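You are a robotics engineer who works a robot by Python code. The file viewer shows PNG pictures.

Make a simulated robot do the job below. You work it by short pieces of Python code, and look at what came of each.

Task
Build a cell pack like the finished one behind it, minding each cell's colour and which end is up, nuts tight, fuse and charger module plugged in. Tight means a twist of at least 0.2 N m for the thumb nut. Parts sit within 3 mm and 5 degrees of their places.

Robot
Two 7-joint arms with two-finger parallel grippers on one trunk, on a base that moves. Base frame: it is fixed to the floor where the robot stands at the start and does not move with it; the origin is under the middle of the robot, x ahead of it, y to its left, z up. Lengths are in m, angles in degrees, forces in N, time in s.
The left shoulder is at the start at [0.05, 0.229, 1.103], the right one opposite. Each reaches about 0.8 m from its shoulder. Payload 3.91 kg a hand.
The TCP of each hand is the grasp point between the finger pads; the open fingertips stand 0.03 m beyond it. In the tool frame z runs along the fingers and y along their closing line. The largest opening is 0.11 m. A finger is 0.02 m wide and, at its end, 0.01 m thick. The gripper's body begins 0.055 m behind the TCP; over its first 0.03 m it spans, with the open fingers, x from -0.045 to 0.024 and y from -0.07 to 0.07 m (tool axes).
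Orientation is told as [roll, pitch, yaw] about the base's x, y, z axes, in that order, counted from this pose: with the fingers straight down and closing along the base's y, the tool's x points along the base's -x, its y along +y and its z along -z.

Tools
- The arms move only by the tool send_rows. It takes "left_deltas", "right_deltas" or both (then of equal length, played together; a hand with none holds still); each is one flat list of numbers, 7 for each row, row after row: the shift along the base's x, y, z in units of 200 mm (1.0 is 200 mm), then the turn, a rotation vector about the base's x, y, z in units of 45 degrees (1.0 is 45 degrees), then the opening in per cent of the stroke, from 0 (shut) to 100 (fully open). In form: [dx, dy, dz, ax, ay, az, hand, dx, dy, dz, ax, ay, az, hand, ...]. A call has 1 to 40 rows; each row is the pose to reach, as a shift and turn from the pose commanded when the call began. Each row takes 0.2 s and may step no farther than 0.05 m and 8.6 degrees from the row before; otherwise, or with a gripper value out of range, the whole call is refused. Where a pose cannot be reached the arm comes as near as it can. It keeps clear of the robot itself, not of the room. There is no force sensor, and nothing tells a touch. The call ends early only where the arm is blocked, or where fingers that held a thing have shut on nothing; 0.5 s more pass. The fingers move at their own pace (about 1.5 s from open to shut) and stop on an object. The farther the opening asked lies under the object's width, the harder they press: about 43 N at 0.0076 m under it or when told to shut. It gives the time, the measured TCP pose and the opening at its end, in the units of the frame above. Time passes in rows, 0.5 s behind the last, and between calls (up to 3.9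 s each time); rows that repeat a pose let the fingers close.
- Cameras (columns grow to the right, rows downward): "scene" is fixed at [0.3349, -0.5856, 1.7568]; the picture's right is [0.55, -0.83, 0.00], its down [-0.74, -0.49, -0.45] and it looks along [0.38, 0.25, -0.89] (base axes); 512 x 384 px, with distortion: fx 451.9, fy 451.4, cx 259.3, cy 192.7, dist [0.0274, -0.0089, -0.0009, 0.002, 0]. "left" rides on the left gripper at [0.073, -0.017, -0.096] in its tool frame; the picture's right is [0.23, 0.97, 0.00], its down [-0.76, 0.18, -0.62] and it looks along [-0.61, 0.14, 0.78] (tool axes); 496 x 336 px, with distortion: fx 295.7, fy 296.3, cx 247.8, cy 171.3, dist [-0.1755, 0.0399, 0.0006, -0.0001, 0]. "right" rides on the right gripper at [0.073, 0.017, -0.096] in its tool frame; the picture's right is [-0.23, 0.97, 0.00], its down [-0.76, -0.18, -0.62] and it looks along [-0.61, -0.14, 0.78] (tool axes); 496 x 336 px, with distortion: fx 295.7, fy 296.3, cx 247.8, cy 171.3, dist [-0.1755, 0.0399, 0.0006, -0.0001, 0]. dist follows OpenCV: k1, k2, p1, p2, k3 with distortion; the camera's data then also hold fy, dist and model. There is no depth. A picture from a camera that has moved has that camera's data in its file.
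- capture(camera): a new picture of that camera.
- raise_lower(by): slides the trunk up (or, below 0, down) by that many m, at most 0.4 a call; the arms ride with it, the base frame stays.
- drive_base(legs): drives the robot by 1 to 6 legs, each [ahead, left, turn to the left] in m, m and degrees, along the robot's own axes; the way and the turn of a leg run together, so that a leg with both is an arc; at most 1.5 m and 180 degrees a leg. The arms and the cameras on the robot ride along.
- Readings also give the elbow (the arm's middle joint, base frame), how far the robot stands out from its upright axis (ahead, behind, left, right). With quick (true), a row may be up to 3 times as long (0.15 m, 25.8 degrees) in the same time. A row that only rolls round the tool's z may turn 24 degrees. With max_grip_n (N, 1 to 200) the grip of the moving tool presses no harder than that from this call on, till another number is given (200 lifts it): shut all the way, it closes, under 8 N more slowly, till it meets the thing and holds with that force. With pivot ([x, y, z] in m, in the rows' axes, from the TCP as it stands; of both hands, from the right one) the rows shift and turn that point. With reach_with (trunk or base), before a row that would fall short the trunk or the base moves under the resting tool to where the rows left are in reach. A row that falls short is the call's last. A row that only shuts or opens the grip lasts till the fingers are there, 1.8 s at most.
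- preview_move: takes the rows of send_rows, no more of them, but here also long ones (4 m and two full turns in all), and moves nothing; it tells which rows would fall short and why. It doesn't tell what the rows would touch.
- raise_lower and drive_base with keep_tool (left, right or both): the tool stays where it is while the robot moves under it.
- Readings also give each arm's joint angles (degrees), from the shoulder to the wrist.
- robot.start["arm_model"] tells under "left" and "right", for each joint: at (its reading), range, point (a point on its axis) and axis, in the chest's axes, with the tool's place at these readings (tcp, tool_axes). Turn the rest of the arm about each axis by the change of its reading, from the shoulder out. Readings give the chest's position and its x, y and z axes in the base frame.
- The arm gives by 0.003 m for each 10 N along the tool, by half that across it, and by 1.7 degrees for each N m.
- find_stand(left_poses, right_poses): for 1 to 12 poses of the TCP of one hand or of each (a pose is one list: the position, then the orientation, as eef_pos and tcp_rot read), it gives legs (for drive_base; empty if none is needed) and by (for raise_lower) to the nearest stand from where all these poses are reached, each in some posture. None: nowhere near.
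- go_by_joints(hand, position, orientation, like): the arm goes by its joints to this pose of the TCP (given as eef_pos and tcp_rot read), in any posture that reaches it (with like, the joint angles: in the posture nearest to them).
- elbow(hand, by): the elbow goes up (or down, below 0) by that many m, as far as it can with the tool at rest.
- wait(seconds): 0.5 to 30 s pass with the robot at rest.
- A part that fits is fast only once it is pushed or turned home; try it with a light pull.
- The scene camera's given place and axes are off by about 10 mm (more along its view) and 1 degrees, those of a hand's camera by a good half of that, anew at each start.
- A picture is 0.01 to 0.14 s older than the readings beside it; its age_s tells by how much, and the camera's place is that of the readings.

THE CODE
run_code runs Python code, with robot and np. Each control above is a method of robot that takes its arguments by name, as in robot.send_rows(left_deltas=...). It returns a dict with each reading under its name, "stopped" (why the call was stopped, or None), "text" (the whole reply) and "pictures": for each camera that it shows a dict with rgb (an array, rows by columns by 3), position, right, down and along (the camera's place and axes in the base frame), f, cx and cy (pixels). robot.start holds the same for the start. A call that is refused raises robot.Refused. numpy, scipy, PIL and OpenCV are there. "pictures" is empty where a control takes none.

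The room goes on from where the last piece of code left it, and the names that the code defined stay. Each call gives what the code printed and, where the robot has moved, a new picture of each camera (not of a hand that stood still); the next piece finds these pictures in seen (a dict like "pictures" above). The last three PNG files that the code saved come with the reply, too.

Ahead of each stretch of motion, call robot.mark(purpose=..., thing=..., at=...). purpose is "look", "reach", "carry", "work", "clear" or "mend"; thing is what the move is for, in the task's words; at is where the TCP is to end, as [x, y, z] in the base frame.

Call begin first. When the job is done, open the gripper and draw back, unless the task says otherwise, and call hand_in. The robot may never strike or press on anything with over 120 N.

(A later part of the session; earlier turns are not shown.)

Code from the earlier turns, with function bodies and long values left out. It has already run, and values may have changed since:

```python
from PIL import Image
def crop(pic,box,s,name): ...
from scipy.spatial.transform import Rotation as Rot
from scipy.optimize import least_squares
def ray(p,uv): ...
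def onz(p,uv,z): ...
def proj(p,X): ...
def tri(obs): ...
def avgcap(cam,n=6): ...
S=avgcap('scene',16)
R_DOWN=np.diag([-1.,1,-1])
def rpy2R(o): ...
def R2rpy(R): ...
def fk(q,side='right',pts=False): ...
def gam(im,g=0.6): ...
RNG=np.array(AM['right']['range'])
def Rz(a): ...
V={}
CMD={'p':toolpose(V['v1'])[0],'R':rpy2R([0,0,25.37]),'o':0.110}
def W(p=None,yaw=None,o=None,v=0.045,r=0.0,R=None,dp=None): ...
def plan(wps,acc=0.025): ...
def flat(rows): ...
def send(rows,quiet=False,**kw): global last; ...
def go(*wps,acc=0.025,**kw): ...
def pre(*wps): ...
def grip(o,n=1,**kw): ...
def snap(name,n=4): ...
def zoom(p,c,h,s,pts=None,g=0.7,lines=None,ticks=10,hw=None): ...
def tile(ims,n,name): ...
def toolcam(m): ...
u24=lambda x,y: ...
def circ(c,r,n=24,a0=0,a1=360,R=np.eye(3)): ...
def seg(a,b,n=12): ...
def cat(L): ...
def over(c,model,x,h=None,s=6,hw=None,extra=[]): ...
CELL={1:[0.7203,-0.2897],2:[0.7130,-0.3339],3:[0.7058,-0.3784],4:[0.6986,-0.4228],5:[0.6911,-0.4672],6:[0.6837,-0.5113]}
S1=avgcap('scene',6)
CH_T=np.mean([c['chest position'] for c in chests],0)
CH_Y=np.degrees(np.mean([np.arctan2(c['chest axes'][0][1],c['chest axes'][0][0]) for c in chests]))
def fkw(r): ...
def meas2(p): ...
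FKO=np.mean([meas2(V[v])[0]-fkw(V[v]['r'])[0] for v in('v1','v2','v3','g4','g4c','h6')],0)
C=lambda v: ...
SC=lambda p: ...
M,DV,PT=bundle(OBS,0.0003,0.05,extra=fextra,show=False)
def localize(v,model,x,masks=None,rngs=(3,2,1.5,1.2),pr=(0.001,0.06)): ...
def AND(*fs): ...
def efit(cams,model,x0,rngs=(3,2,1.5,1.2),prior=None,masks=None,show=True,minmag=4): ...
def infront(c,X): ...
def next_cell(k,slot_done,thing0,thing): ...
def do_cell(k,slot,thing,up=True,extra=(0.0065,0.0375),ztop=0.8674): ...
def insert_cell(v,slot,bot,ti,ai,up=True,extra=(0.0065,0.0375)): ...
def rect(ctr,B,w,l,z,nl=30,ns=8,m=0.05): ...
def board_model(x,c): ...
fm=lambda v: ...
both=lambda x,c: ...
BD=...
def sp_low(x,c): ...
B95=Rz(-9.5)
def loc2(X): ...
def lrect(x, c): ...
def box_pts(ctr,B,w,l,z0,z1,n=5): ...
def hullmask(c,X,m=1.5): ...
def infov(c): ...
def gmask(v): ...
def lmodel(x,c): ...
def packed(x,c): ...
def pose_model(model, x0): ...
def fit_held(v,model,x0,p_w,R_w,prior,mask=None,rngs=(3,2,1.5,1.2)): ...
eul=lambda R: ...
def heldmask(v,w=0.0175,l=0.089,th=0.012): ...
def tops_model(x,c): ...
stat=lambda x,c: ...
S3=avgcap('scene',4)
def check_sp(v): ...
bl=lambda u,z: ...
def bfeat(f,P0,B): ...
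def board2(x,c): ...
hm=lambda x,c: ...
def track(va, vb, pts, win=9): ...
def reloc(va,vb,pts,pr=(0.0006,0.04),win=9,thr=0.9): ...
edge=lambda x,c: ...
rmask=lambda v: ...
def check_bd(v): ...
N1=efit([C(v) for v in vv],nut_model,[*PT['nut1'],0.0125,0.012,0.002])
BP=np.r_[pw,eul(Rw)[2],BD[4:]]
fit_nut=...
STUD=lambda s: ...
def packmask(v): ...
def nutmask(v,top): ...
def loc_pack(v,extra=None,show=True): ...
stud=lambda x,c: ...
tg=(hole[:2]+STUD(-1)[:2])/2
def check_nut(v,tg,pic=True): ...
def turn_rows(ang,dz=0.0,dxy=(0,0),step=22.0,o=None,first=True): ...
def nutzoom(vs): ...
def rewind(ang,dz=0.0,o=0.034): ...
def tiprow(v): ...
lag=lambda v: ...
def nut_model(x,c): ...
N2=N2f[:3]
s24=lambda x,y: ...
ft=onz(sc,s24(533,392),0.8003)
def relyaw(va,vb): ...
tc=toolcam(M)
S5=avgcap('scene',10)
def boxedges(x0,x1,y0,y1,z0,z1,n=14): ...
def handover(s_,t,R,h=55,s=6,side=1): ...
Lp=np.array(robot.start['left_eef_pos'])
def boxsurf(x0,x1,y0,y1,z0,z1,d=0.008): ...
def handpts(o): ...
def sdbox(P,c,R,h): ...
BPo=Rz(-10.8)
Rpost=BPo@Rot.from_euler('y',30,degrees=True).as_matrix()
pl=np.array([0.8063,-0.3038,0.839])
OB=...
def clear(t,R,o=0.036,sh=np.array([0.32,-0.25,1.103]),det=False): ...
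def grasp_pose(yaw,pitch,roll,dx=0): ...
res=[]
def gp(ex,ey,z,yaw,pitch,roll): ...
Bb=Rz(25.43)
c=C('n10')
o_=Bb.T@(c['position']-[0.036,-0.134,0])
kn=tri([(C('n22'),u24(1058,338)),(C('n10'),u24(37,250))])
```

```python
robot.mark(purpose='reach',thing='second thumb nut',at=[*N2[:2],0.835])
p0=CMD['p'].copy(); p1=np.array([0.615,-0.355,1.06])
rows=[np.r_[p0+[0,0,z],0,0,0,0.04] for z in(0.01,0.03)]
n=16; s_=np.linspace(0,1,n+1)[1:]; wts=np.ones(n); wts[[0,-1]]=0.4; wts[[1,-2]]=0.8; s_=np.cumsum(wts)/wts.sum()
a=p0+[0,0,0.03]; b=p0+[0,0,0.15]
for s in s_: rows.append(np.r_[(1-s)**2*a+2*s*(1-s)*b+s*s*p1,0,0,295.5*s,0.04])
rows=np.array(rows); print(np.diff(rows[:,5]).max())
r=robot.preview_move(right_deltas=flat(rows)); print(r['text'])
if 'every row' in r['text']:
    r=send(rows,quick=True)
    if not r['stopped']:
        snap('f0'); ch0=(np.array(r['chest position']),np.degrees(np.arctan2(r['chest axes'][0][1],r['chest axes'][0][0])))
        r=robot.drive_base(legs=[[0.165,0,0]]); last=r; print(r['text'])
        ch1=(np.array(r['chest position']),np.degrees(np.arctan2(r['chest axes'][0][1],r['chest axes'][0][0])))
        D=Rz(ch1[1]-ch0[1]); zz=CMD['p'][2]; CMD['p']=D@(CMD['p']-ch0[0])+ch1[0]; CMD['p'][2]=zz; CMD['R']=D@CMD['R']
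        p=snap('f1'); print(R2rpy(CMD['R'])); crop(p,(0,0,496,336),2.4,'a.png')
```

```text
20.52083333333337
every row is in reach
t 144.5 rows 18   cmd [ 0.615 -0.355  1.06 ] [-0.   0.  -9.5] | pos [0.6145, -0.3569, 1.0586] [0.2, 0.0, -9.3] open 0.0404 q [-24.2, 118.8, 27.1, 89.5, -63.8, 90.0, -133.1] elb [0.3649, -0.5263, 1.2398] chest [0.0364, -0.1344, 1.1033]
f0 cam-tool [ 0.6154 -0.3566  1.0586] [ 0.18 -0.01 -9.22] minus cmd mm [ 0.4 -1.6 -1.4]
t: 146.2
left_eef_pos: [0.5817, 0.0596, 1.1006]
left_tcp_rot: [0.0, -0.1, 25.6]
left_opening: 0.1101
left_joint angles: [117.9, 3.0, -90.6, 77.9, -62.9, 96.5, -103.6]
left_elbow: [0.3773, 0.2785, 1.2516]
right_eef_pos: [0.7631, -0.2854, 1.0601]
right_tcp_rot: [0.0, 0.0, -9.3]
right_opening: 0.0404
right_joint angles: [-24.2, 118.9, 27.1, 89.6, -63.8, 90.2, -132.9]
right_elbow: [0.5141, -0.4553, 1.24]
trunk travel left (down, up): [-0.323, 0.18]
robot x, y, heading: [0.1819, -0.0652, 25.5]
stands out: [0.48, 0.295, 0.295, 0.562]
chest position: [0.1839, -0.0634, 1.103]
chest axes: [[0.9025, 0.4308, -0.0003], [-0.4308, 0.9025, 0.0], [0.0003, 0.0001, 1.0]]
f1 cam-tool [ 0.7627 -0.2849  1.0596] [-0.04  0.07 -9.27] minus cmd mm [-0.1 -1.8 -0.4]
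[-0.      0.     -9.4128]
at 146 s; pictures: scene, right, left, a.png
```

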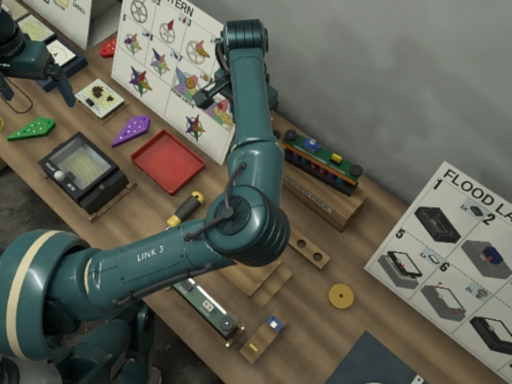

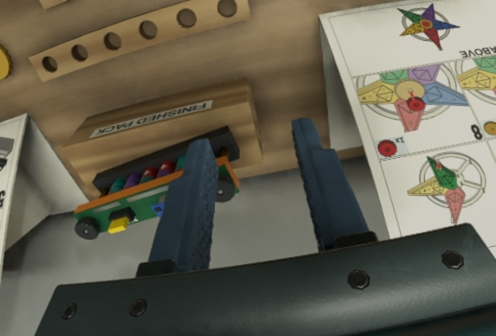

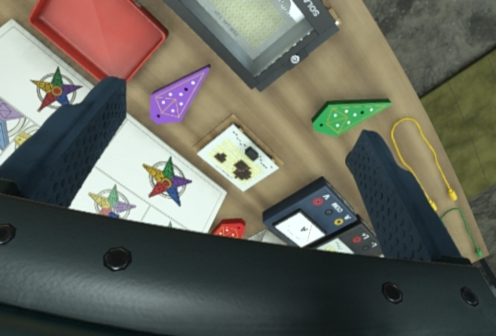

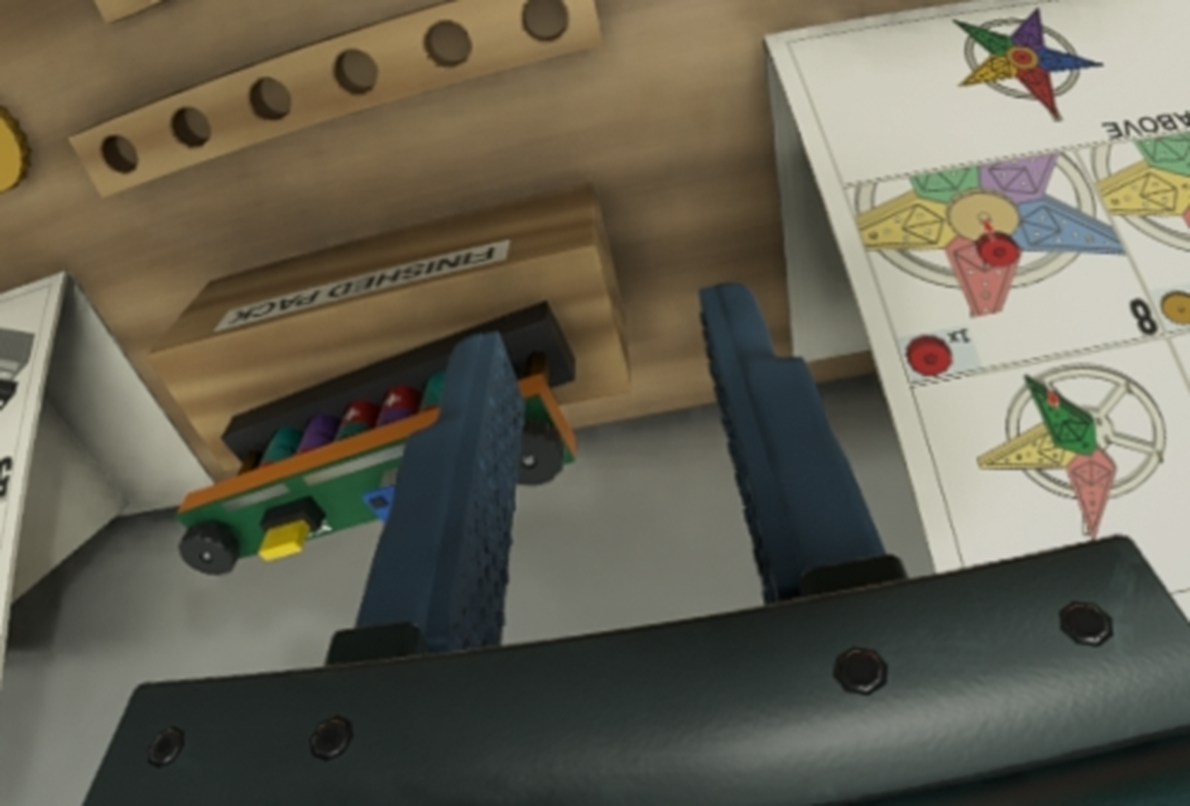

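```python
rackholes=lambda x,c:cat([circ([*CELL[k],x[0]],x[1]) for k in CELL])
CELL[6]=np.array([0.6838,-0.5123]); CELL[1]=np.array([0.7209,-0.2905]); CELL[2]=np.array([0.7135,-0.3349])
RK=efit([C('s0'),C('b1'),C('n22')],rackholes,[0.818,0.0098]); localize('f1',rackholes,RK,pr=(0.0005,0.05)); localize('f0',rackholes,RK,masks=[fm('f0')],pr=(0.0005,0.05))
c=C('f1'); sc=SC(S); rel=lambda X:np.round(np.r_[(B95.T@(X-N2))[:2],X[2]],4)
z8=lambda x,y:np.array([205+x/8,60+y/8])
for nm_,a,b in [('poster foot',(764,38),z8(130,842)),('poster rear foot',(795,361),z8(547,466)),('red icon',(929,355),z8(260,325)),('plinth top fl',(598,246),z8(486,776)),('pack nut l',(530,461),z8(681,594)),('pack holder fl',(550,316),z8(607,757)),('board fl',(548,392),z8(613,640))]:
    r_=tri([(c,u24(*a)),(sc,b)]); print(nm_,rel(r_[0]),r_[1])
print('plinth rear l',rel(onz(c,u24(630,390),0.878)),'board rear l',rel(onz(c,u24(576,458),0.9495)),'holder rear l',rel(onz(c,u24(574,381),0.896)))
print('bench rear',[rel(onz(c,u24(*u),0.8003)) for u in((600,424),(700,405),(850,378))])
print('top corner',[ (z,rel(onz(sc,s24(631,128),z)),np.round(proj(c,onz(sc,s24(631,128),z))*2.4)) for z in(1.05,1.06,1.07)])
pts=[]
for k,(ct,Rb,h) in OB.items():
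    if k!='wall': pts.append(proj(c,infront(c,boxedges(-h[0],h[0],-h[1],h[1],-h[2],h[2],40)@Rb.T+ct)))
Image.fromarray(zoom(c,(300,130),130,4,pts+[proj(c,circ(N2,0.012)[0])],hw=150)).save('a.png')
S6=avgcap('scene',10); tile([handover(S6,*c['tool'],h=70),handover(S6,np.array(last['left_eef_pos']),rpy2R(last['left_tcp_rot']),side=-1,h=70)],2,'b.png')
```

```text
fit [0.81843, 0.01006] sd [4e-05, 3e-05] n [96, 68, 89] medres px 0.29
f1 loc mm [ 0.15  0.2  -1.  ] deg [ 0.04 -0.02  0.04] n 136
f0 loc mm [ 0.1   0.54 -0.24] deg [0.01 0.01 0.04] n 144
poster foot [-0.153   0.0386  0.8043] [array([ 0.2, -0.5]), array([ 0.2, -0.1])]
poster rear foot [0.0402 0.0403 0.7985] [array([0.3, 0.4]), array([-0. ,  0.3])]
red icon [-0.0658  0.0588  0.9517] [array([0.2, 0.1]), array([0. , 0.1])]
plinth top fl [-0.0974 -0.0549  0.8758] [array([0. , 0.1]), array([-0.,  0.])]
pack nut l [-0.0615 -0.0904  0.9625] [array([-0.4, -0.8]), array([ 0.1, -0.4])]
pack holder fl [-0.0762 -0.0813  0.8889] [array([0., 0.]), array([-0.,  0.])]
board fl [-0.076  -0.0798  0.9445] [array([0.2, 0.4]), array([-0.1,  0.2])]
plinth rear l [-0.0211 -0.0564  0.878 ] board rear l [-0.0467 -0.0765  0.9495] holder rear l [-0.0452 -0.0782  0.896 ]
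bench rear [array([ 0.0585, -0.0877,  0.8003]), array([ 0.0583, -0.0225,  0.8003]), array([0.0593, 0.074 , 0.8003])]
top corner [(1.05, array([0.0043, 0.0477, 1.05  ]), array([983., 707.])), (1.06, array([-0.0032,  0.0412,  1.06  ]), array([978., 728.])), (1.07, array([-0.0106,  0.0346,  1.07  ]), array([972., 752.]))]
at 146 s; pictures: a.png, b.png
```

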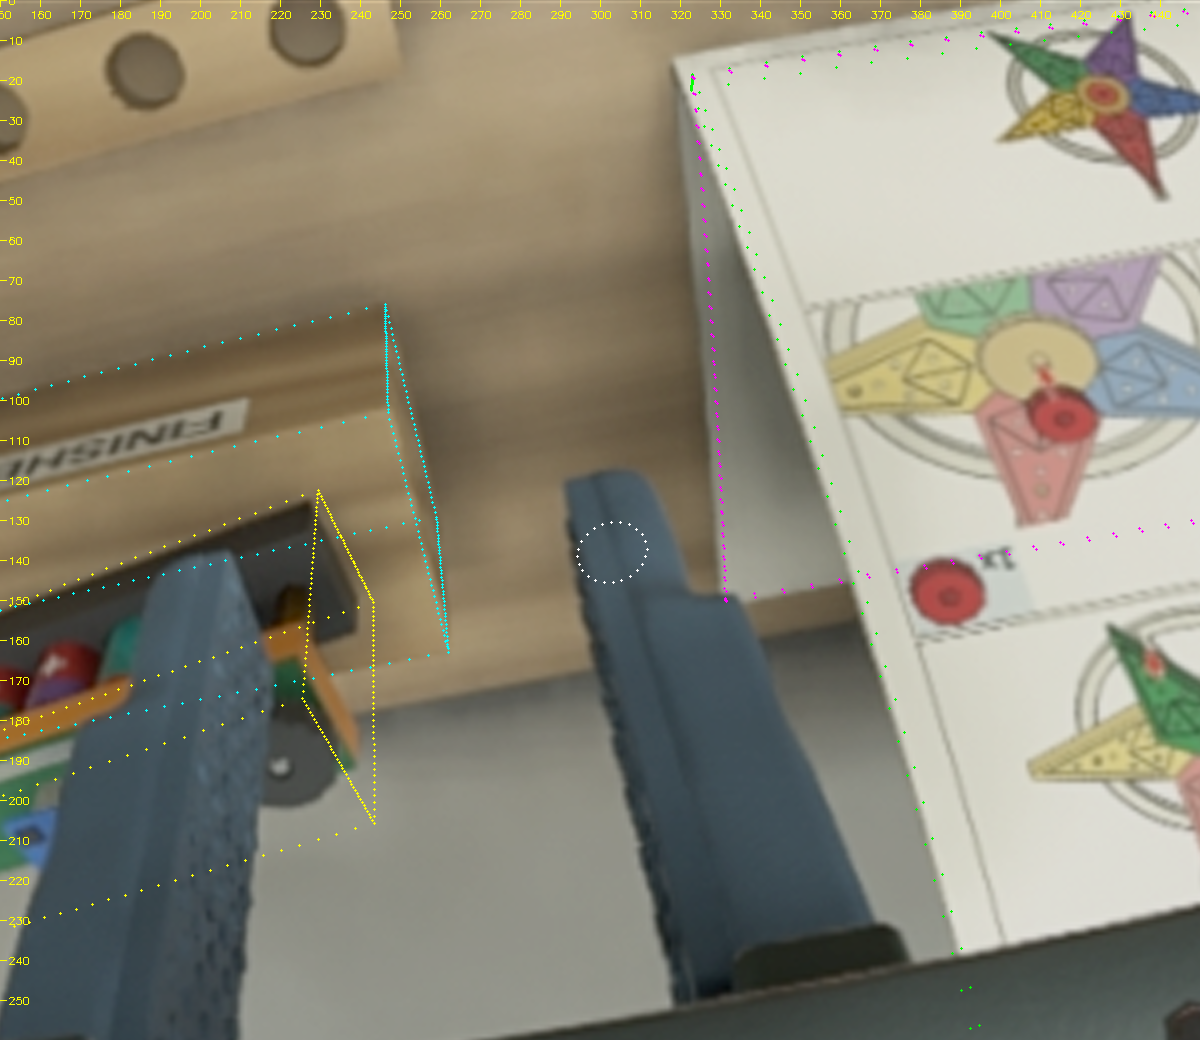

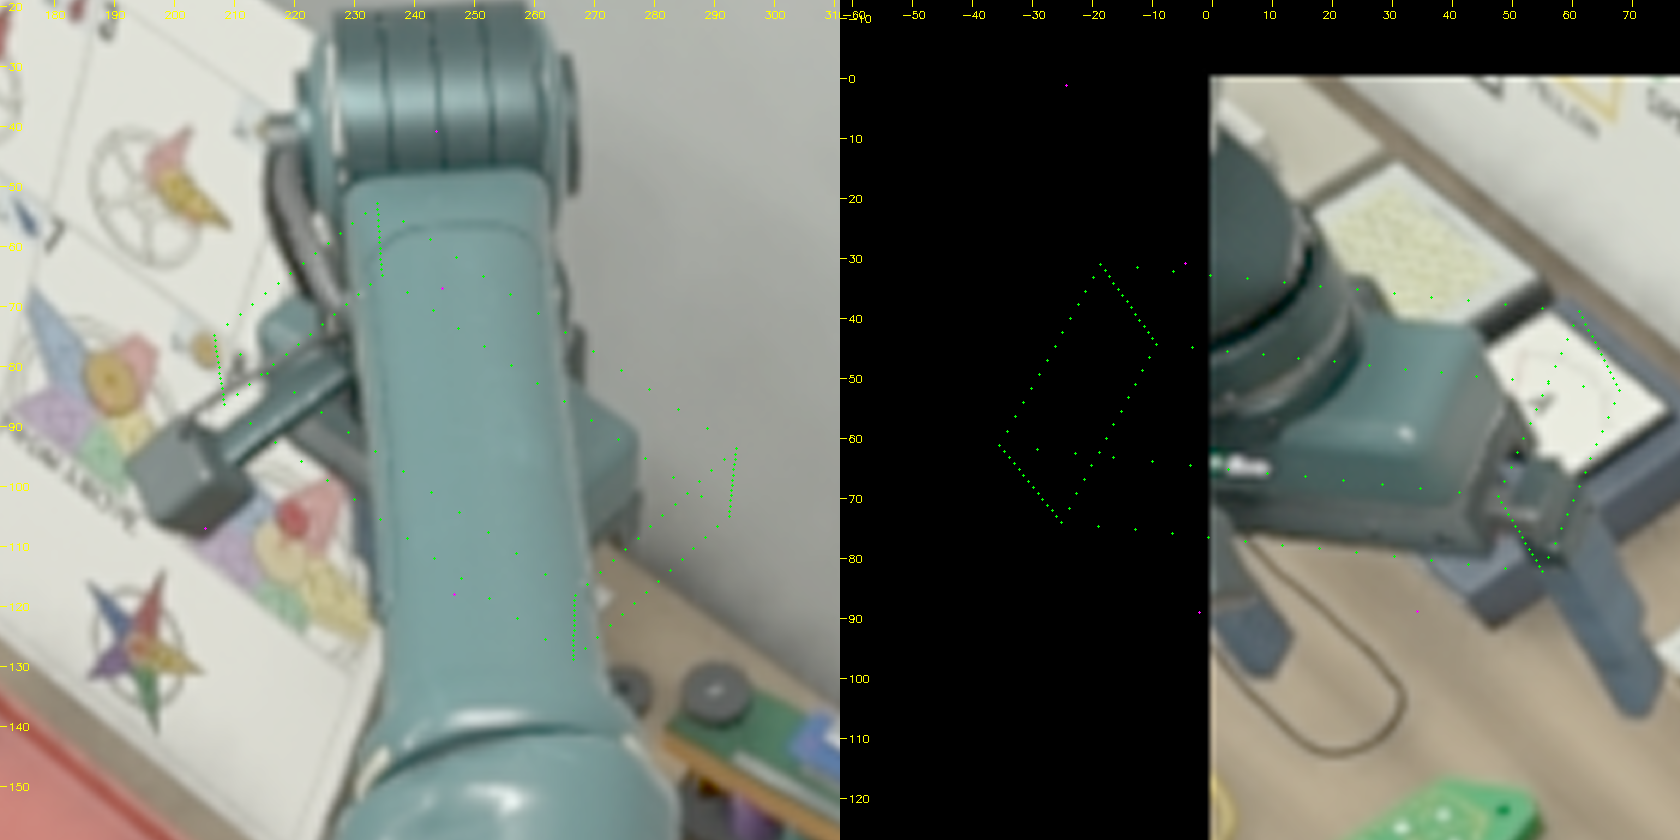

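```python
OB['wall']=(N2+B95@[0.058+0.1,0,0],B95,np.array([0.1,1,1]))
ft2=np.r_[(N2+B95@[-0.155,0.0388,0])[:2],0.8003]; Rpost=B95@Rot.from_euler('y',30,degrees=True).as_matrix()
OB['poster']=(ft2+Rpost@[0.002,0.21,0.151],Rpost,np.array([0.003,0.21,0.151])); OB['foot']=(ft2+B95@[0.097,0.21,0.001],B95,np.array([0.097,0.21,0.001]))
E2=np.array([0,-0.0012,-0.0008])
tA,RN=gp(0.0,-0.028,0.99,-9.5,0,2); tB,_=gp(0.001,-0.026,0.93,-9.5,0,2); tC,_=gp(0.002,-0.024,0.855,-9.5,0,2); tD,_=gp(0.001,-0.008,0.82,-9.5,0,2); tE,_=gp(0,-0.006,0.805,-9.5,0,2)
w1=[W(tA-E2,R=RN,v=0.035,r=0.04),W(tB-E2,v=0.02)]
w2=[W(tC-E2,v=0.015,r=0.01),W(tD-E2,o=0.047,v=0.01,r=0.005),W(tE-E2,v=0.008)]
def rowsclear(rows):
    for q in rows:
        R=Rot.from_rotvec(q[3:6],degrees=True).as_matrix()@CMD['R']; t=q[:3]+E2; print(rel(t+R[:,2]*0.03),[(a,float(b)) for a,b in clear(t,R,q[6],det=True)[1][:3]])
rowsclear(plan(w1+w2,0.012))
if 'every row' in pre(*(w1+w2))['text']:
    go(*w1,acc=0.012); p=snap('f2'); crop(p,(0,0,496,336),2.4,'a.png')
```

```text
[-0.138  -0.0441  1.0275] [(('finger', 'pack'), 0.0789), (('finger', 'poster'), 0.1033), (('body', 'poster'), 0.1048)]
[-0.1214 -0.0422  1.023 ] [(('finger', 'pack'), 0.0661), (('finger', 'poster'), 0.0882), (('body', 'poster'), 0.0885)]
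[-0.0944 -0.039   1.0156] [(('finger', 'pack'), 0.0515), (('body', 'poster'), 0.0631), (('finger', 'poster'), 0.0654)]
[-0.0623 -0.0353  1.0069] [(('body', 'poster'), 0.0381), (('finger', 'pack'), 0.0424), (('finger', 'poster'), 0.0435)]
[-0.0306 -0.0316  0.9979] [(('body', 'poster'), 0.0271), (('finger', 'poster'), 0.0339), (('finger', 'pack'), 0.0341)]
[-0.0082 -0.0286  0.9808] [(('body', 'poster'), 0.0143), (('wrist', 'wall'), 0.0192), (('body', 'wall'), 0.0211)]
[-0.0001 -0.027   0.9594] [(('wrist', 'wall'), 0.0111), (('body', 'poster'), 0.0118), (('body', 'wall'), 0.0131)]
[ 0.0008 -0.0263  0.94  ] [(('wrist', 'wall'), 0.0102), (('body', 'poster'), 0.0111), (('body', 'wall'), 0.0122)]
[ 0.0011 -0.0258  0.9236] [(('wrist', 'wall'), 0.0099), (('body', 'poster'), 0.0109), (('body', 'wall'), 0.0119)]
[ 0.0013 -0.0254  0.9093] [(('wrist', 'wall'), 0.0097), (('body', 'poster'), 0.0111), (('body', 'wall'), 0.0117)]
[ 0.0015 -0.0251  0.895 ] [(('wrist', 'wall'), 0.0095), (('body', 'poster'), 0.0113), (('body', 'wall'), 0.0115)]
[ 0.0017 -0.0247  0.8807] [(('wrist', 'wall'), 0.0093), (('body', 'wall'), 0.0113), (('body', 'poster'), 0.0114)]
[ 0.0018 -0.0243  0.8664] [(('wrist', 'wall'), 0.0092), (('body', 'wall'), 0.0112), (('body', 'poster'), 0.0114)]
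[ 0.0019 -0.0226  0.8535] [(('wrist', 'wall'), 0.0091), (('finger', 'plinth'), 0.01), (('body', 'poster'), 0.0102)]
[ 0.0017 -0.0189  0.844 ] [(('body', 'poster'), 0.008), (('wrist', 'wall'), 0.0093), (('finger', 'plinth'), 0.0098)]
[ 0.0014 -0.015   0.8353] [(('body', 'poster'), 0.0091), (('wrist', 'wall'), 0.0096), (('finger', 'plinth'), 0.0097)]
[ 0.0012 -0.011   0.8266] [(('wrist', 'wall'), 0.0098), (('finger', 'plinth'), 0.0102), (('wrist', 'poster'), 0.0109)]
[ 0.0009 -0.0079  0.8182] [(('wrist', 'poster'), 0.0085), (('wrist', 'wall'), 0.0101), (('finger', 'plinth'), 0.011)]
[ 0.0004 -0.0067  0.8105] [(('wrist', 'poster'), 0.0082), (('wrist', 'wall'), 0.0106), (('finger', 'plinth'), 0.0112)]
[ 0.    -0.006  0.805] [(('wrist', 'poster'), 0.0081), (('body', 'plinth'), 0.01), (('wrist', 'wall'), 0.011)]
right hand would fall short: row 13, 14, 15, 16, 17, 18, 19 (row 13: joint 1, 2, 7 at its end (1 is at the shoulder); short by 0.014 m and 0.0 degrees; another posture of the arm reaches the last pose; with reach_with the robot looks for a place from which the rows are in reach)
at 146 s; pictures: scene
```

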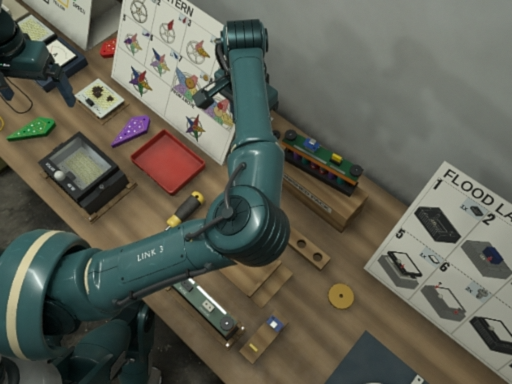

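```python
CH_T0,CH_Y0=CH_T.copy(),CH_Y
CH_T=np.array(last['chest position']); CH_Y=ch1[1]
def fkW(q):
    p,R,Pp=fk(q,pts=True); B=Rz(CH_Y); return B@p+CH_T+FKO,B@R,Pp@B.T+CH_T
def ikW(t,R,q0,w=1e-4):
    q0=np.array(q0,float)
    f=lambda q:np.r_[(fkW(q)[0]-t)*10,Rot.from_matrix(fkW(q)[1]@R.T).as_rotvec()*2,w*(q-q0)]
    s=least_squares(f,np.clip(q0,RNG[:,0]+1,RNG[:,1]-1),bounds=(RNG[:,0],RNG[:,1])); return s.x,np.linalg.norm(s.fun[:6])
qn=np.array(last['right_joint angles'])
print('final',ikW(tE,RN,[100,45,-105,40,-75,85,-150]))
for tgt in([0.763,-0.285,1.06],[0.80,-0.285,1.06],[0.72,-0.30,1.06]):
  for like in([130,58,-122,85,-65,90,-130],[110,52,-102,85,-80,100,-140],[95,50,-85,85,-90,110,-150]):
    q,e=ikW(np.array(tgt),RN,like); path=[fkW(qn+(q-qn)*s) for s in np.linspace(0,1,11)]
    P_=np.array([p[0] for p in path]); print(tgt,np.round(q),round(e,4),'mid',np.round(P_[5],3),np.round(R2rpy(path[5][1])),'zmin',P_[:,2].min().round(3),'dev',np.linalg.norm(P_-np.linspace(P_[0],P_[-1],11),axis=1).max().round(3),'clear',round(min(clear(p[0],p[1],0.04) for p in path),3))
```

```text
final (array([  87.5522,   46.7607, -106.7374,   38.9626,  -74.5949,   76.2828, -154.4881]), np.float64(4.186680318932857e-06))
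[0.763, -0.285, 1.06] [ 138.   71. -124.   90.  -74.  101. -129.] 0.0 mid [ 0.729 -0.38   0.986] [ 15.  11. -24.] zmin 0.978 dev 0.134 clear 0.063
[0.763, -0.285, 1.06] [ 118.   73.  -98.   90.  -81.  107. -128.] 0.0 mid [ 0.729 -0.395  1.006] [ 11.   8. -25.] zmin 0.996 dev 0.132 clear 0.064
[0.763, -0.285, 1.06] [ 102.   73.  -78.   90.  -85.  112. -127.] 0.0 mid [ 0.73  -0.398  1.018] [  9.   6. -25.] zmin 1.007 dev 0.127 clear 0.063
[0.8, -0.285, 1.06] [ 135.   65. -125.   79.  -73.   98. -135.] 0.0 mid [ 0.745 -0.38   0.966] [ 17.  13. -24.] zmin 0.957 dev 0.145 clear 0.03
[0.8, -0.285, 1.06] [ 117.   68. -100.   79.  -81.  105. -133.] 0.0 mid [ 0.745 -0.402  0.99 ] [ 13.   9. -26.] zmin 0.979 dev 0.145 clear 0.036
[0.8, -0.285, 1.06] [ 102.   68.  -79.   79.  -88.  111. -133.] 0.0 mid [ 0.746 -0.41   1.005] [ 10.   7. -26.] zmin 0.992 dev 0.142 clear 0.035
[0.72, -0.3, 1.06] [ 140.   80. -120.  100.  -77.  106. -124.] 0.0 mid [ 0.708 -0.391  1.011] [ 11.   8. -24.] zmin 1.002 dev 0.124 clear 0.083
[0.72, -0.3, 1.06] [ 119.   81.  -96.  100.  -80.  110. -124.] 0.0 mid [ 0.709 -0.395  1.026] [  9.   6. -24.] zmin 1.015 dev 0.118 clear 0.083
[0.72, -0.3, 1.06] [ 103.   81.  -77.  100.  -82.  113. -123.] 0.0 mid [ 0.711 -0.392  1.035] [  7.   5. -24.] zmin 1.024 dev 0.11 clear 0.083
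at 146 s; pictures: none, as the robot has not moved
```

```python
tgt=np.array([0.768,-0.285,1.075]); q,e=ikW(tgt,RN,[105,52,-96,85,-82,105,-140]); path=[fkW(qn+(q-qn)*s) for s in np.linspace(0,1,11)]
print(q,min(p[0][2] for p in path),min(clear(p[0],p[1],0.04) for p in path))
robot.mark(purpose='reach',thing='second thumb nut',at=[*N2[:2],0.835])
try:
    r=robot.go_by_joints(hand='right',position=tgt.tolist(),orientation=R2rpy(RN).tolist(),like=np.round(q,1).tolist()); last=r; print(r['text'])
    CMD['p']=tgt.copy(); CMD['R']=RN.copy(); snap('f1b')
    pre(*(w1+w2))
except robot.Refused as ex: print('refused',ex)
```

```text
[ 114.0193   71.7878  -90.9297   86.9062  -82.0332  110.6487 -128.1317] 1.0037453340472573 0.060326648845345825
t: 151.3
left_eef_pos: [0.5821, 0.0599, 1.1009]
left_tcp_rot: [0.0, -0.1, 25.6]
left_opening: 0.1101
left_joint angles: [118.0, 3.0, -90.5, 77.7, -62.8, 96.6, -103.7]
left_elbow: [0.3786, 0.2808, 1.2488]
right_eef_pos: [0.7681, -0.285, 1.0763]
right_tcp_rot: [2.0, 0.0, -9.5]
right_opening: 0.0404
right_joint angles: [119.0, 71.3, -97.4, 86.7, -80.4, 109.0, -128.2]
right_elbow: [0.5462, -0.4612, 1.1573]
trunk travel left (down, up): [-0.323, 0.18]
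robot x, y, heading: [0.1875, -0.06, 25.3]
stands out: [0.483, 0.295, 0.295, 0.573]
chest position: [0.1838, -0.0631, 1.1021]
chest axes: [[0.9025, 0.4307, -0.0001], [-0.4307, 0.9025, 0.0], [0.0, 0.0, 1.0]]
f1b cam-tool [ 0.7685 -0.2837  1.0749] [ 1.99  0.   -9.51] minus cmd mm [ 0.5  1.3 -0.1]
every row is in reach
at 151 s; pictures: scene, right
```

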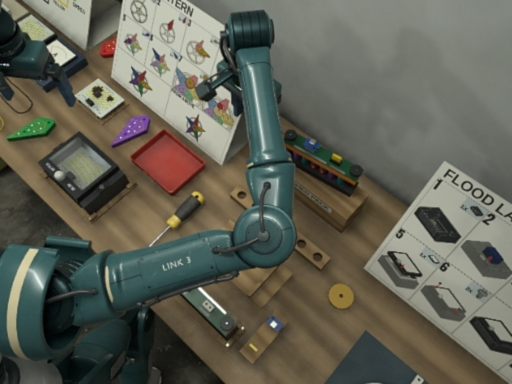

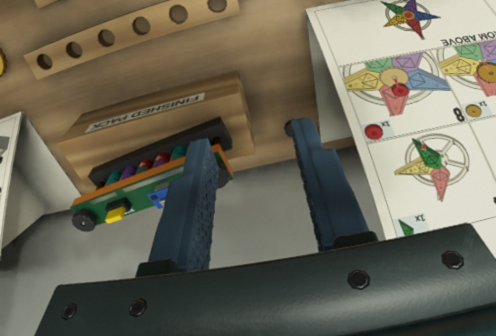

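```python
E2=np.array([0.0003,0.0006,-0.0003])
FKO=meas2(V['f1b'])[0]-fkw(V['f1b']['r'])[0]; print(FKO)
w1=[W(tA-E2,R=RN,v=0.03,r=0.04),W(tB-E2,v=0.02)]
go(*w1,acc=0.012); p=snap('f2'); c=C('f2'); t,R=c['tool']
print(rel(t+R[:,2]*0.03),clear(t,R,0.04,det=True))
def obsover(v):
    c=C(v); pts=[]
    for k,(ct,Rb,h) in OB.items():
        if k!='wall':
            X=infront(c,boxedges(-h[0],h[0],-h[1],h[1],-h[2],h[2],40)@Rb.T+ct)
            if len(X): pts.append(proj(c,X))
    Image.fromarray(zoom(c,(248,150),150,2.6,pts+[proj(c,circ(N2,0.012)[0])],hw=248,ticks=20)).save('a.png')
obsover('f2')
```

```text
[-0.0005  0.     -0.0001]
t 153.8 rows 10   cmd [ 0.9087 -0.2914  0.9603] [ 2.   0.  -9.5] | pos [0.9092, -0.2909, 0.9598] [1.9, 0.0, -9.4] open 0.0404 q [99.0, 50.6, -98.5, 41.9, -83.3, 92.3, -154.0] elb [0.6137, -0.3616, 1.1305] chest [0.1837, -0.0632, 1.1022]
f2 cam-tool [ 0.9088 -0.2906  0.9605] [ 1.96 -0.03 -9.4 ] minus cmd mm [0.1 0.8 0.2]
[ 0.0008 -0.0258  0.9305] (np.float64(0.010295455163898723), [(('wrist', 'wall'), np.float64(0.0103)), (('body', 'poster'), np.float64(0.0106)), (('body', 'wall'), np.float64(0.0121)), (('finger', 'pack'), np.float64(0.032)), (('finger', 'poster'), np.float64(0.0326))])
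at 154 s; pictures: scene, right, a.png
```

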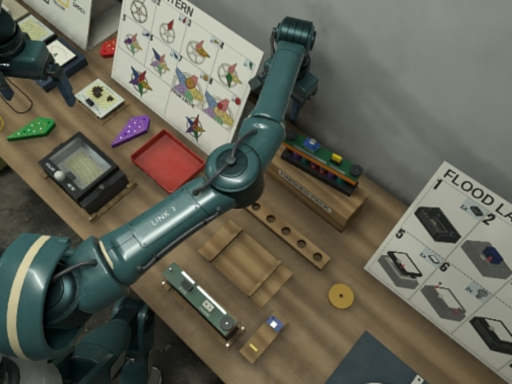

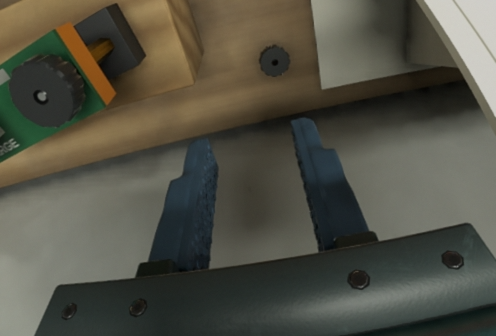

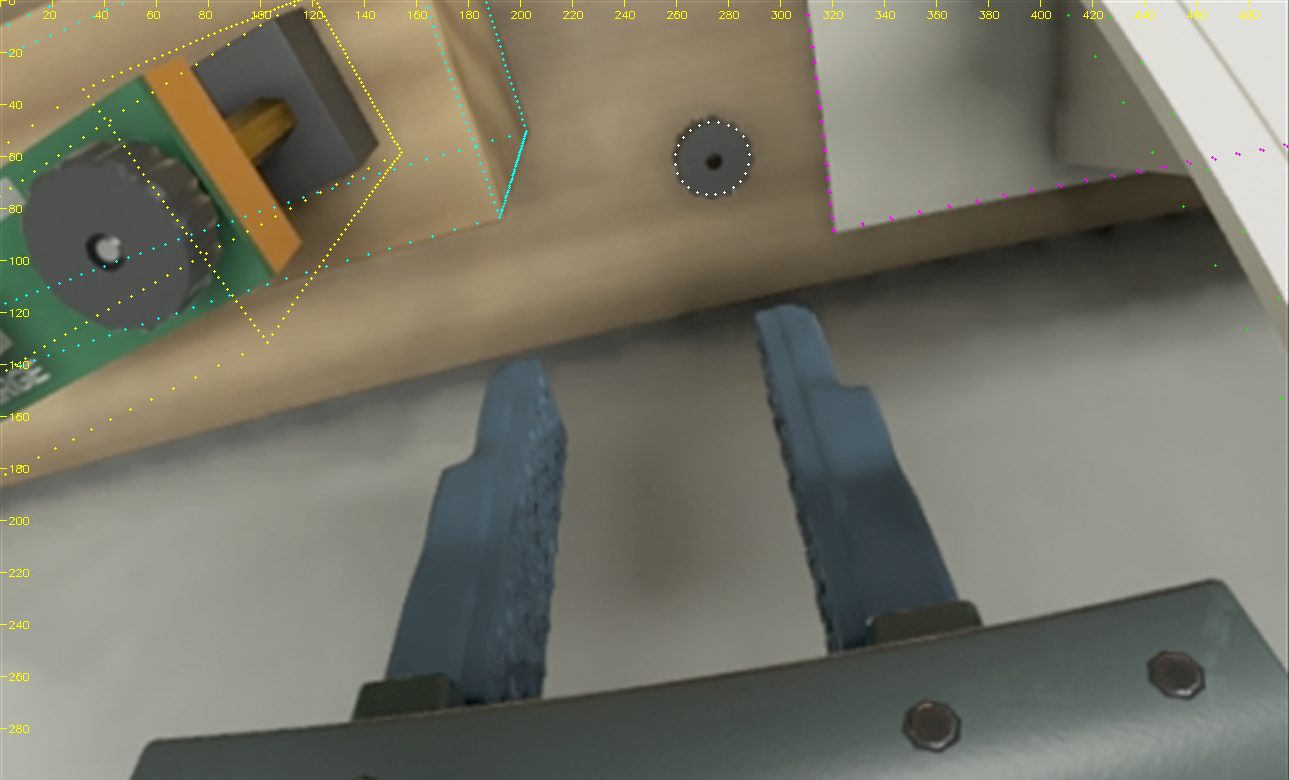

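```python
x=efit([C('f2')],nut_model,[*N2,*N1[3:]],prior=[0.003,0.003,0.0002,1e-4,5e-4,2e-4]); print(rel(x[:3])); dN=np.r_[x[:2]-N2[:2],0]
E2=np.array([0.0001,0.0007,0.0002])
w2=[W(tC-E2,v=0.015,r=0.01),W(tD+dN-E2,o=0.047,v=0.01,r=0.005),W(tE+dN-E2-[0,0,0.001],v=0.008)]
if 'every row' in pre(*w2)['text']:
    go(*w2,acc=0.012); p=snap('f3'); c=C('f3'); t,R=c['tool']
    print(rel(t+R[:,2]*0.03),clear(t,R,0.047,det=True)); obsover('f3')
    x,ni=fit_nut('f3',N2+dN,(0.002,0.002,0.0003))
```

```text
fit [0.91364, -0.26374, 0.81265, 0.01224, 0.00969, 0.00259] sd [0.00011, 8e-05, 0.0002, 6e-05, 0.00043, 9e-05] n [55] medres px 0.33
[0.0011 0.0004 0.8126]
every row is in reach
t 156.6 rows 12   cmd [ 0.9124 -0.2714  0.8338] [ 2.   0.  -9.5] | pos [0.9132, -0.2716, 0.8325] [1.9, 0.1, -9.5] open 0.0473 q [84.0, 46.7, -97.4, 38.2, -81.4, 78.7, -154.2] elb [0.6217, -0.3466, 1.0768] chest [0.1837, -0.0632, 1.1022]
f3 cam-tool [ 0.9119 -0.2706  0.833 ] [ 1.94  0.08 -9.49] minus cmd mm [-0.5  0.7 -0.8]
[ 0.0005 -0.0057  0.803 ] (np.float64(0.008101190067610377), [(('body', 'plinth'), np.float64(0.0081)), (('wrist', 'poster'), np.float64(0.0082)), (('wrist', 'wall'), np.float64(0.0102)), (('finger', 'foot'), np.float64(0.0102)), (('finger', 'plinth'), np.float64(0.0119))])
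fit [0.91313, -0.26347, 0.8126, 0.01207, 0.01019, 0.00278] sd [0.00021, 7e-05, 0.00029, 6e-05, 0.0003, 6e-05] n [48] medres px 0.23
  nut top in hand mm [-0.05  6.59 20.66]
at 157 s; pictures: scene, right, a.png
```

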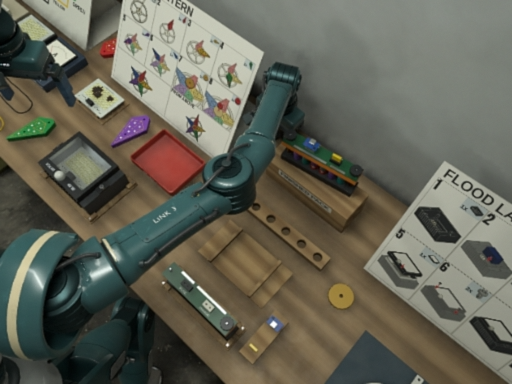

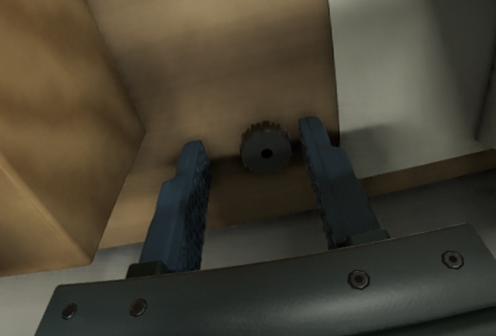

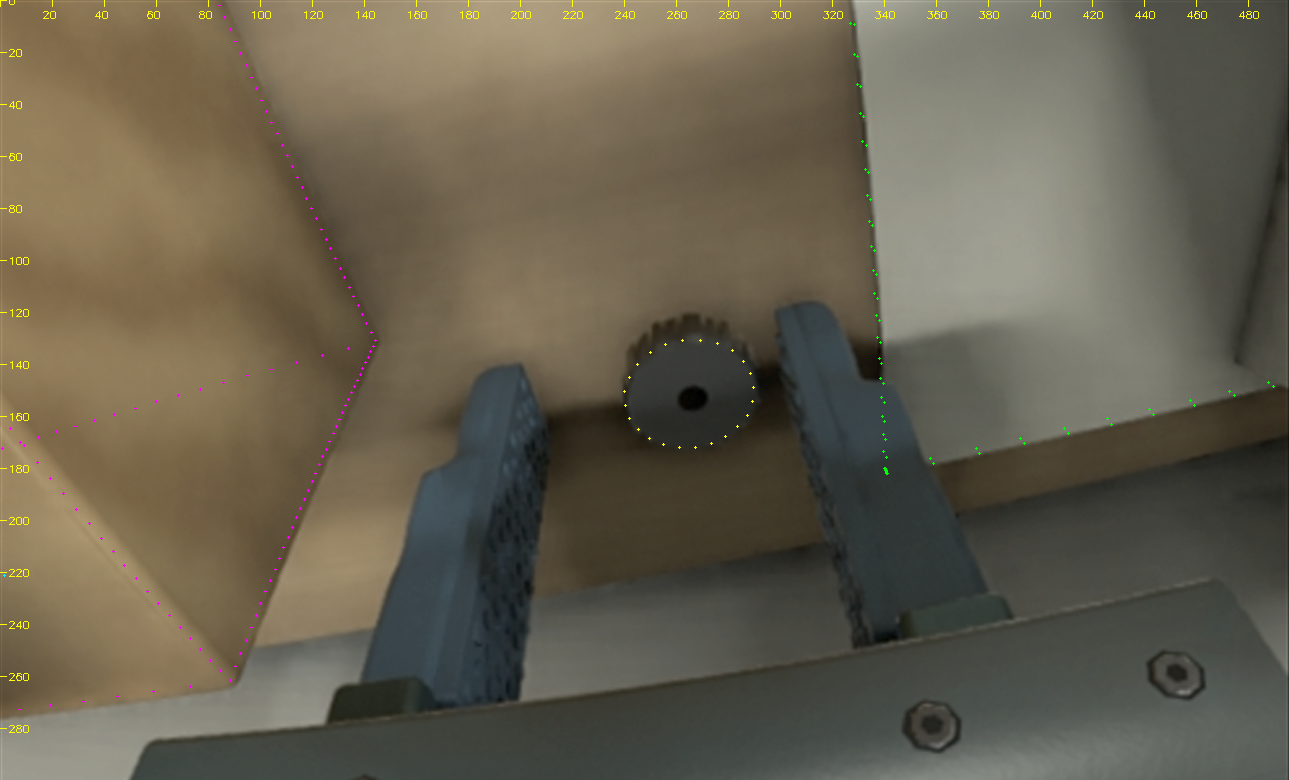

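```python
grip(0.0,max_grip_n=40); snap('f4')
t,R=C('f4')['tool']; x,ni=fit_nut('f4',t+R@[0,0,0.0205],(0.002,0.002,0.0003))
tile([over(C('f4'),nut_model,x,s=7)],1,'b.png')
if 0.023<last['right_opening']<0.026 and abs(ni[0])<0.003:
    robot.mark(purpose='carry',thing='second thumb nut',at=[*STUD(1)[:2],0.915])
    w=[W(tD+dN-E2,v=0.01,r=0.005),W(tC-E2,v=0.012,r=0.01),W(tB-E2,v=0.022,r=0.01),W(tA-E2,v=0.025,r=0.04),W([0.765,-0.285,1.025],-9.5,v=0.04)]
    if 'every row' in pre(*w)['text']:
        r=go(*w,acc=0.012); snap('f5'); obsover('f5')
```

```text
t 157.3 rows 1   cmd [ 0.9124 -0.2714  0.8338] [ 2.   0.  -9.5] | pos [0.9132, -0.2719, 0.8324] [1.9, 0.0, -9.5] open 0.0247 q [83.9, 46.7, -97.4, 38.1, -81.4, 78.6, -154.2] elb [0.6236, -0.3416, 1.0778] chest [0.1837, -0.0632, 1.1022]
f4 cam-tool [ 0.912  -0.2711  0.8326] [ 1.92  0.04 -9.54] minus cmd mm [-0.4  0.3 -1.2]
fit [0.91235, -0.27041, 0.81209, 0.01209, 0.0098, 0.00281] sd [0.00021, 8e-05, 0.00029, 6e-05, 0.00028, 6e-05] n [53] medres px 0.22
  nut top in hand mm [-0.26  0.07 20.49]
every row is in reach
t 161.0 rows 16   cmd [ 0.765 -0.285  1.025] [ 0.   0.  -9.5] | pos [0.7667, -0.2848, 1.0253] [0.2, 0.0, -9.5] open 0.0247 q [111.5, 74.0, -96.3, 91.4, -83.5, 104.1, -127.1] elb [0.5432, -0.4708, 1.14] chest [0.1839, -0.0638, 1.1023]
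f5 cam-tool [ 0.7662 -0.2848  1.0246] [ 0.19  0.03 -9.5 ] minus cmd mm [ 1.2  0.2 -0.4]
at 161 s; pictures: scene, right, b.png, a.png
```

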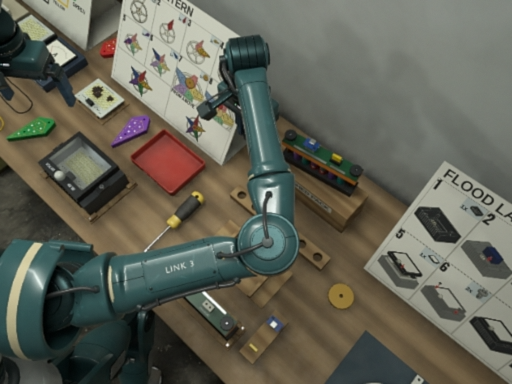

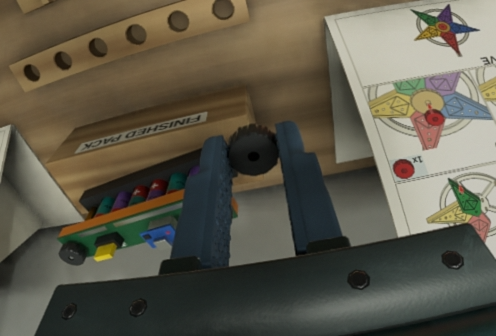

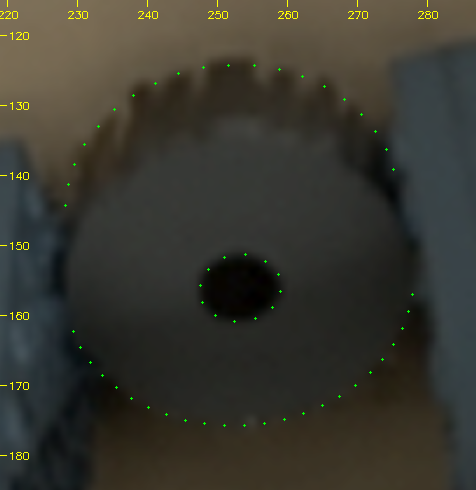

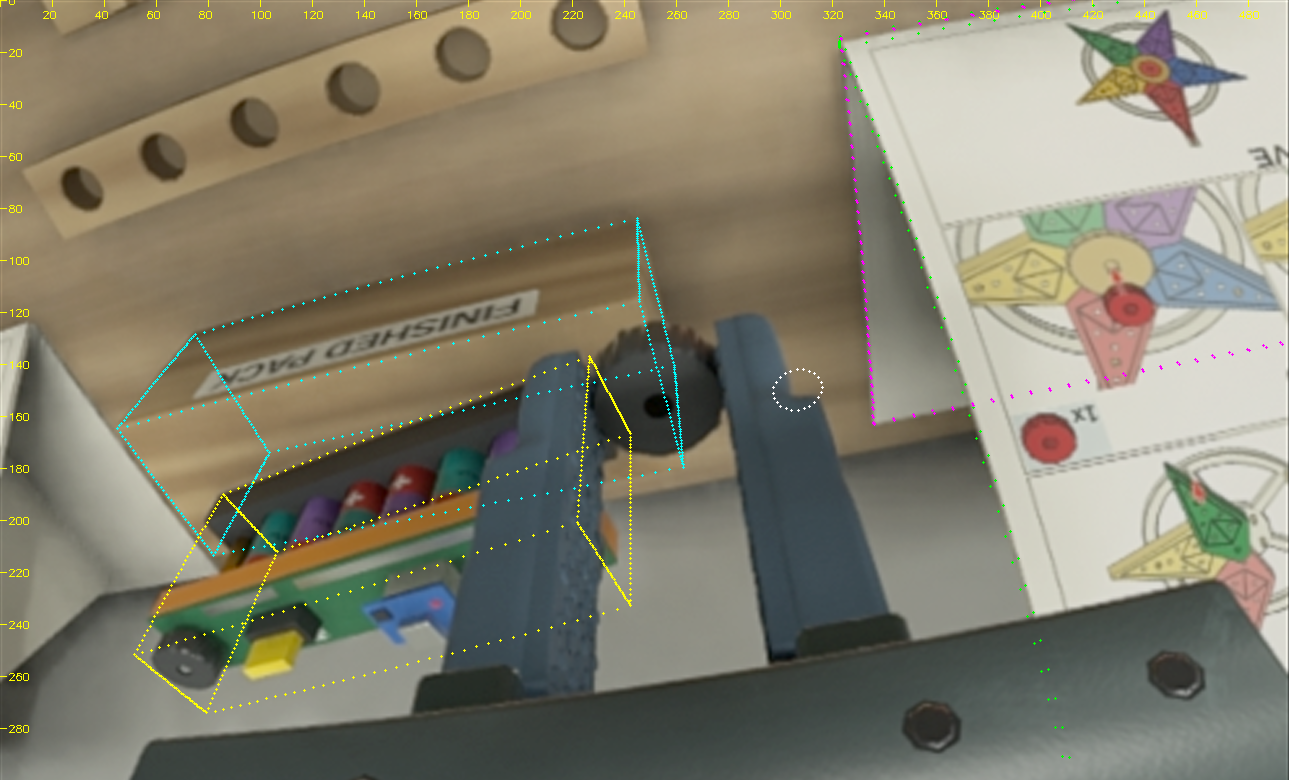

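```python
chy=lambda r:(np.array(r['chest position']),np.degrees(np.arctan2(r['chest axes'][0][1],r['chest axes'][0][0])))
ch0=chy(last); r=robot.drive_base(legs=[[-0.17,0,0]]); last=r; ch1=chy(r); print(r['stopped'],r['right_opening'],ch1,r['right_eef_pos'])
D=Rz(ch1[1]-ch0[1]); zz=CMD['p'][2]; CMD['p']=D@(CMD['p']-ch0[0])+ch1[0]; CMD['p'][2]=zz; CMD['R']=D@CMD['R']
CH_T,CH_Y=ch1; snap('f6'); FKO=(FKO+meas2(V['f6'])[0]-fkw(V['f6']['r'])[0])/2
# where the pack sits after the first nut
c=C('n25'); pw,Rw=fit_held('n25',board2,BD,BP[:3],Rz(BP[3]),[0.001,0.001,0.001,0.1,0.1,1.0],mask=AND(nutmask('n25',np.r_[tg,0.89]),fm('n25')),rngs=(5,3,2,1.5)); print(pw,eul(Rw),BP[:4])
BP[:2]=pw[:2]; BP[3]=eul(Rw)[2]; tg=(pw+Rw@[0,0.078,0])[:2]; print(tg,STUD(1))
q,e=ikW(np.r_[tg,0.92],rpy2R([0,0,30]),last['right_joint angles'],w=np.r_[[1e-4]*6,1e-7]); print(q,e)
yw=30+(q[6]+163); print('yaw',yw)
if 0.023<r['right_opening']<0.026 and not r['stopped']:
    err=C('f6')['tool'][0]-CMD['p']; RP=rpy2R([0,0,yw]); hov=np.r_[tg,0.909]-RP@ni-err*0.6
    w=[W([*hov[:2],0.96],R=RP,v=0.04,r=0.025),W(hov,v=0.02)]
    if 'every row' in pre(*w)['text']:
        go(*w,acc=0.015); p=snap('k1'); crop(p,(0,0,496,336),2.4,'a.png')
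```

```text
None 0.0247 (array([ 0.0346, -0.1344,  1.1029]), np.float64(25.506701491862998)) [0.6179, -0.3561, 1.0244]
f6 cam-tool [ 0.6176 -0.3558  1.0247] [ 0.13  0.09 -9.48] minus cmd mm [ 1.9 -0.1 -0.3]
fit [-0.00065, -0.00031, 0.00086, 0.00154, -0.02876, -0.26603] sd [0.00027, 0.00027, 0.00037, 0.09901, 0.09799, 0.16122] n [46] medres px 0.22
[ 0.4654 -0.3629  0.8776] [ 0.01 -0.03 -9.69] [ 0.466  -0.3626  0.8767 -9.42  ]
[ 0.4785 -0.286 ] [ 0.4789 -0.2857  0.889 ]
[ 103.1632   81.4664 -102.4519  128.3975  -88.1356   89.2463 -137.7814] 1.5053689103995118e-05
yaw 55.218588177236455
every row is in reach
t 166.0 rows 12   cmd [ 0.4773 -0.2862  0.9297] [ 0.    0.   55.22] | pos [0.4803, -0.2862, 0.9294] [0.2, 0.0, 55.2] open 0.0247 q [99.5, 81.5, -96.6, 127.9, -86.9, 91.3, -163.3] elb [0.3678, -0.5683, 1.1123] chest [0.0344, -0.1345, 1.1029]
k1 cam-tool [ 0.4798 -0.286   0.9292] [ 0.26  0.01 55.19] minus cmd mm [ 2.5  0.2 -0.4]
at 166 s; pictures: scene, right, left, a.png
```

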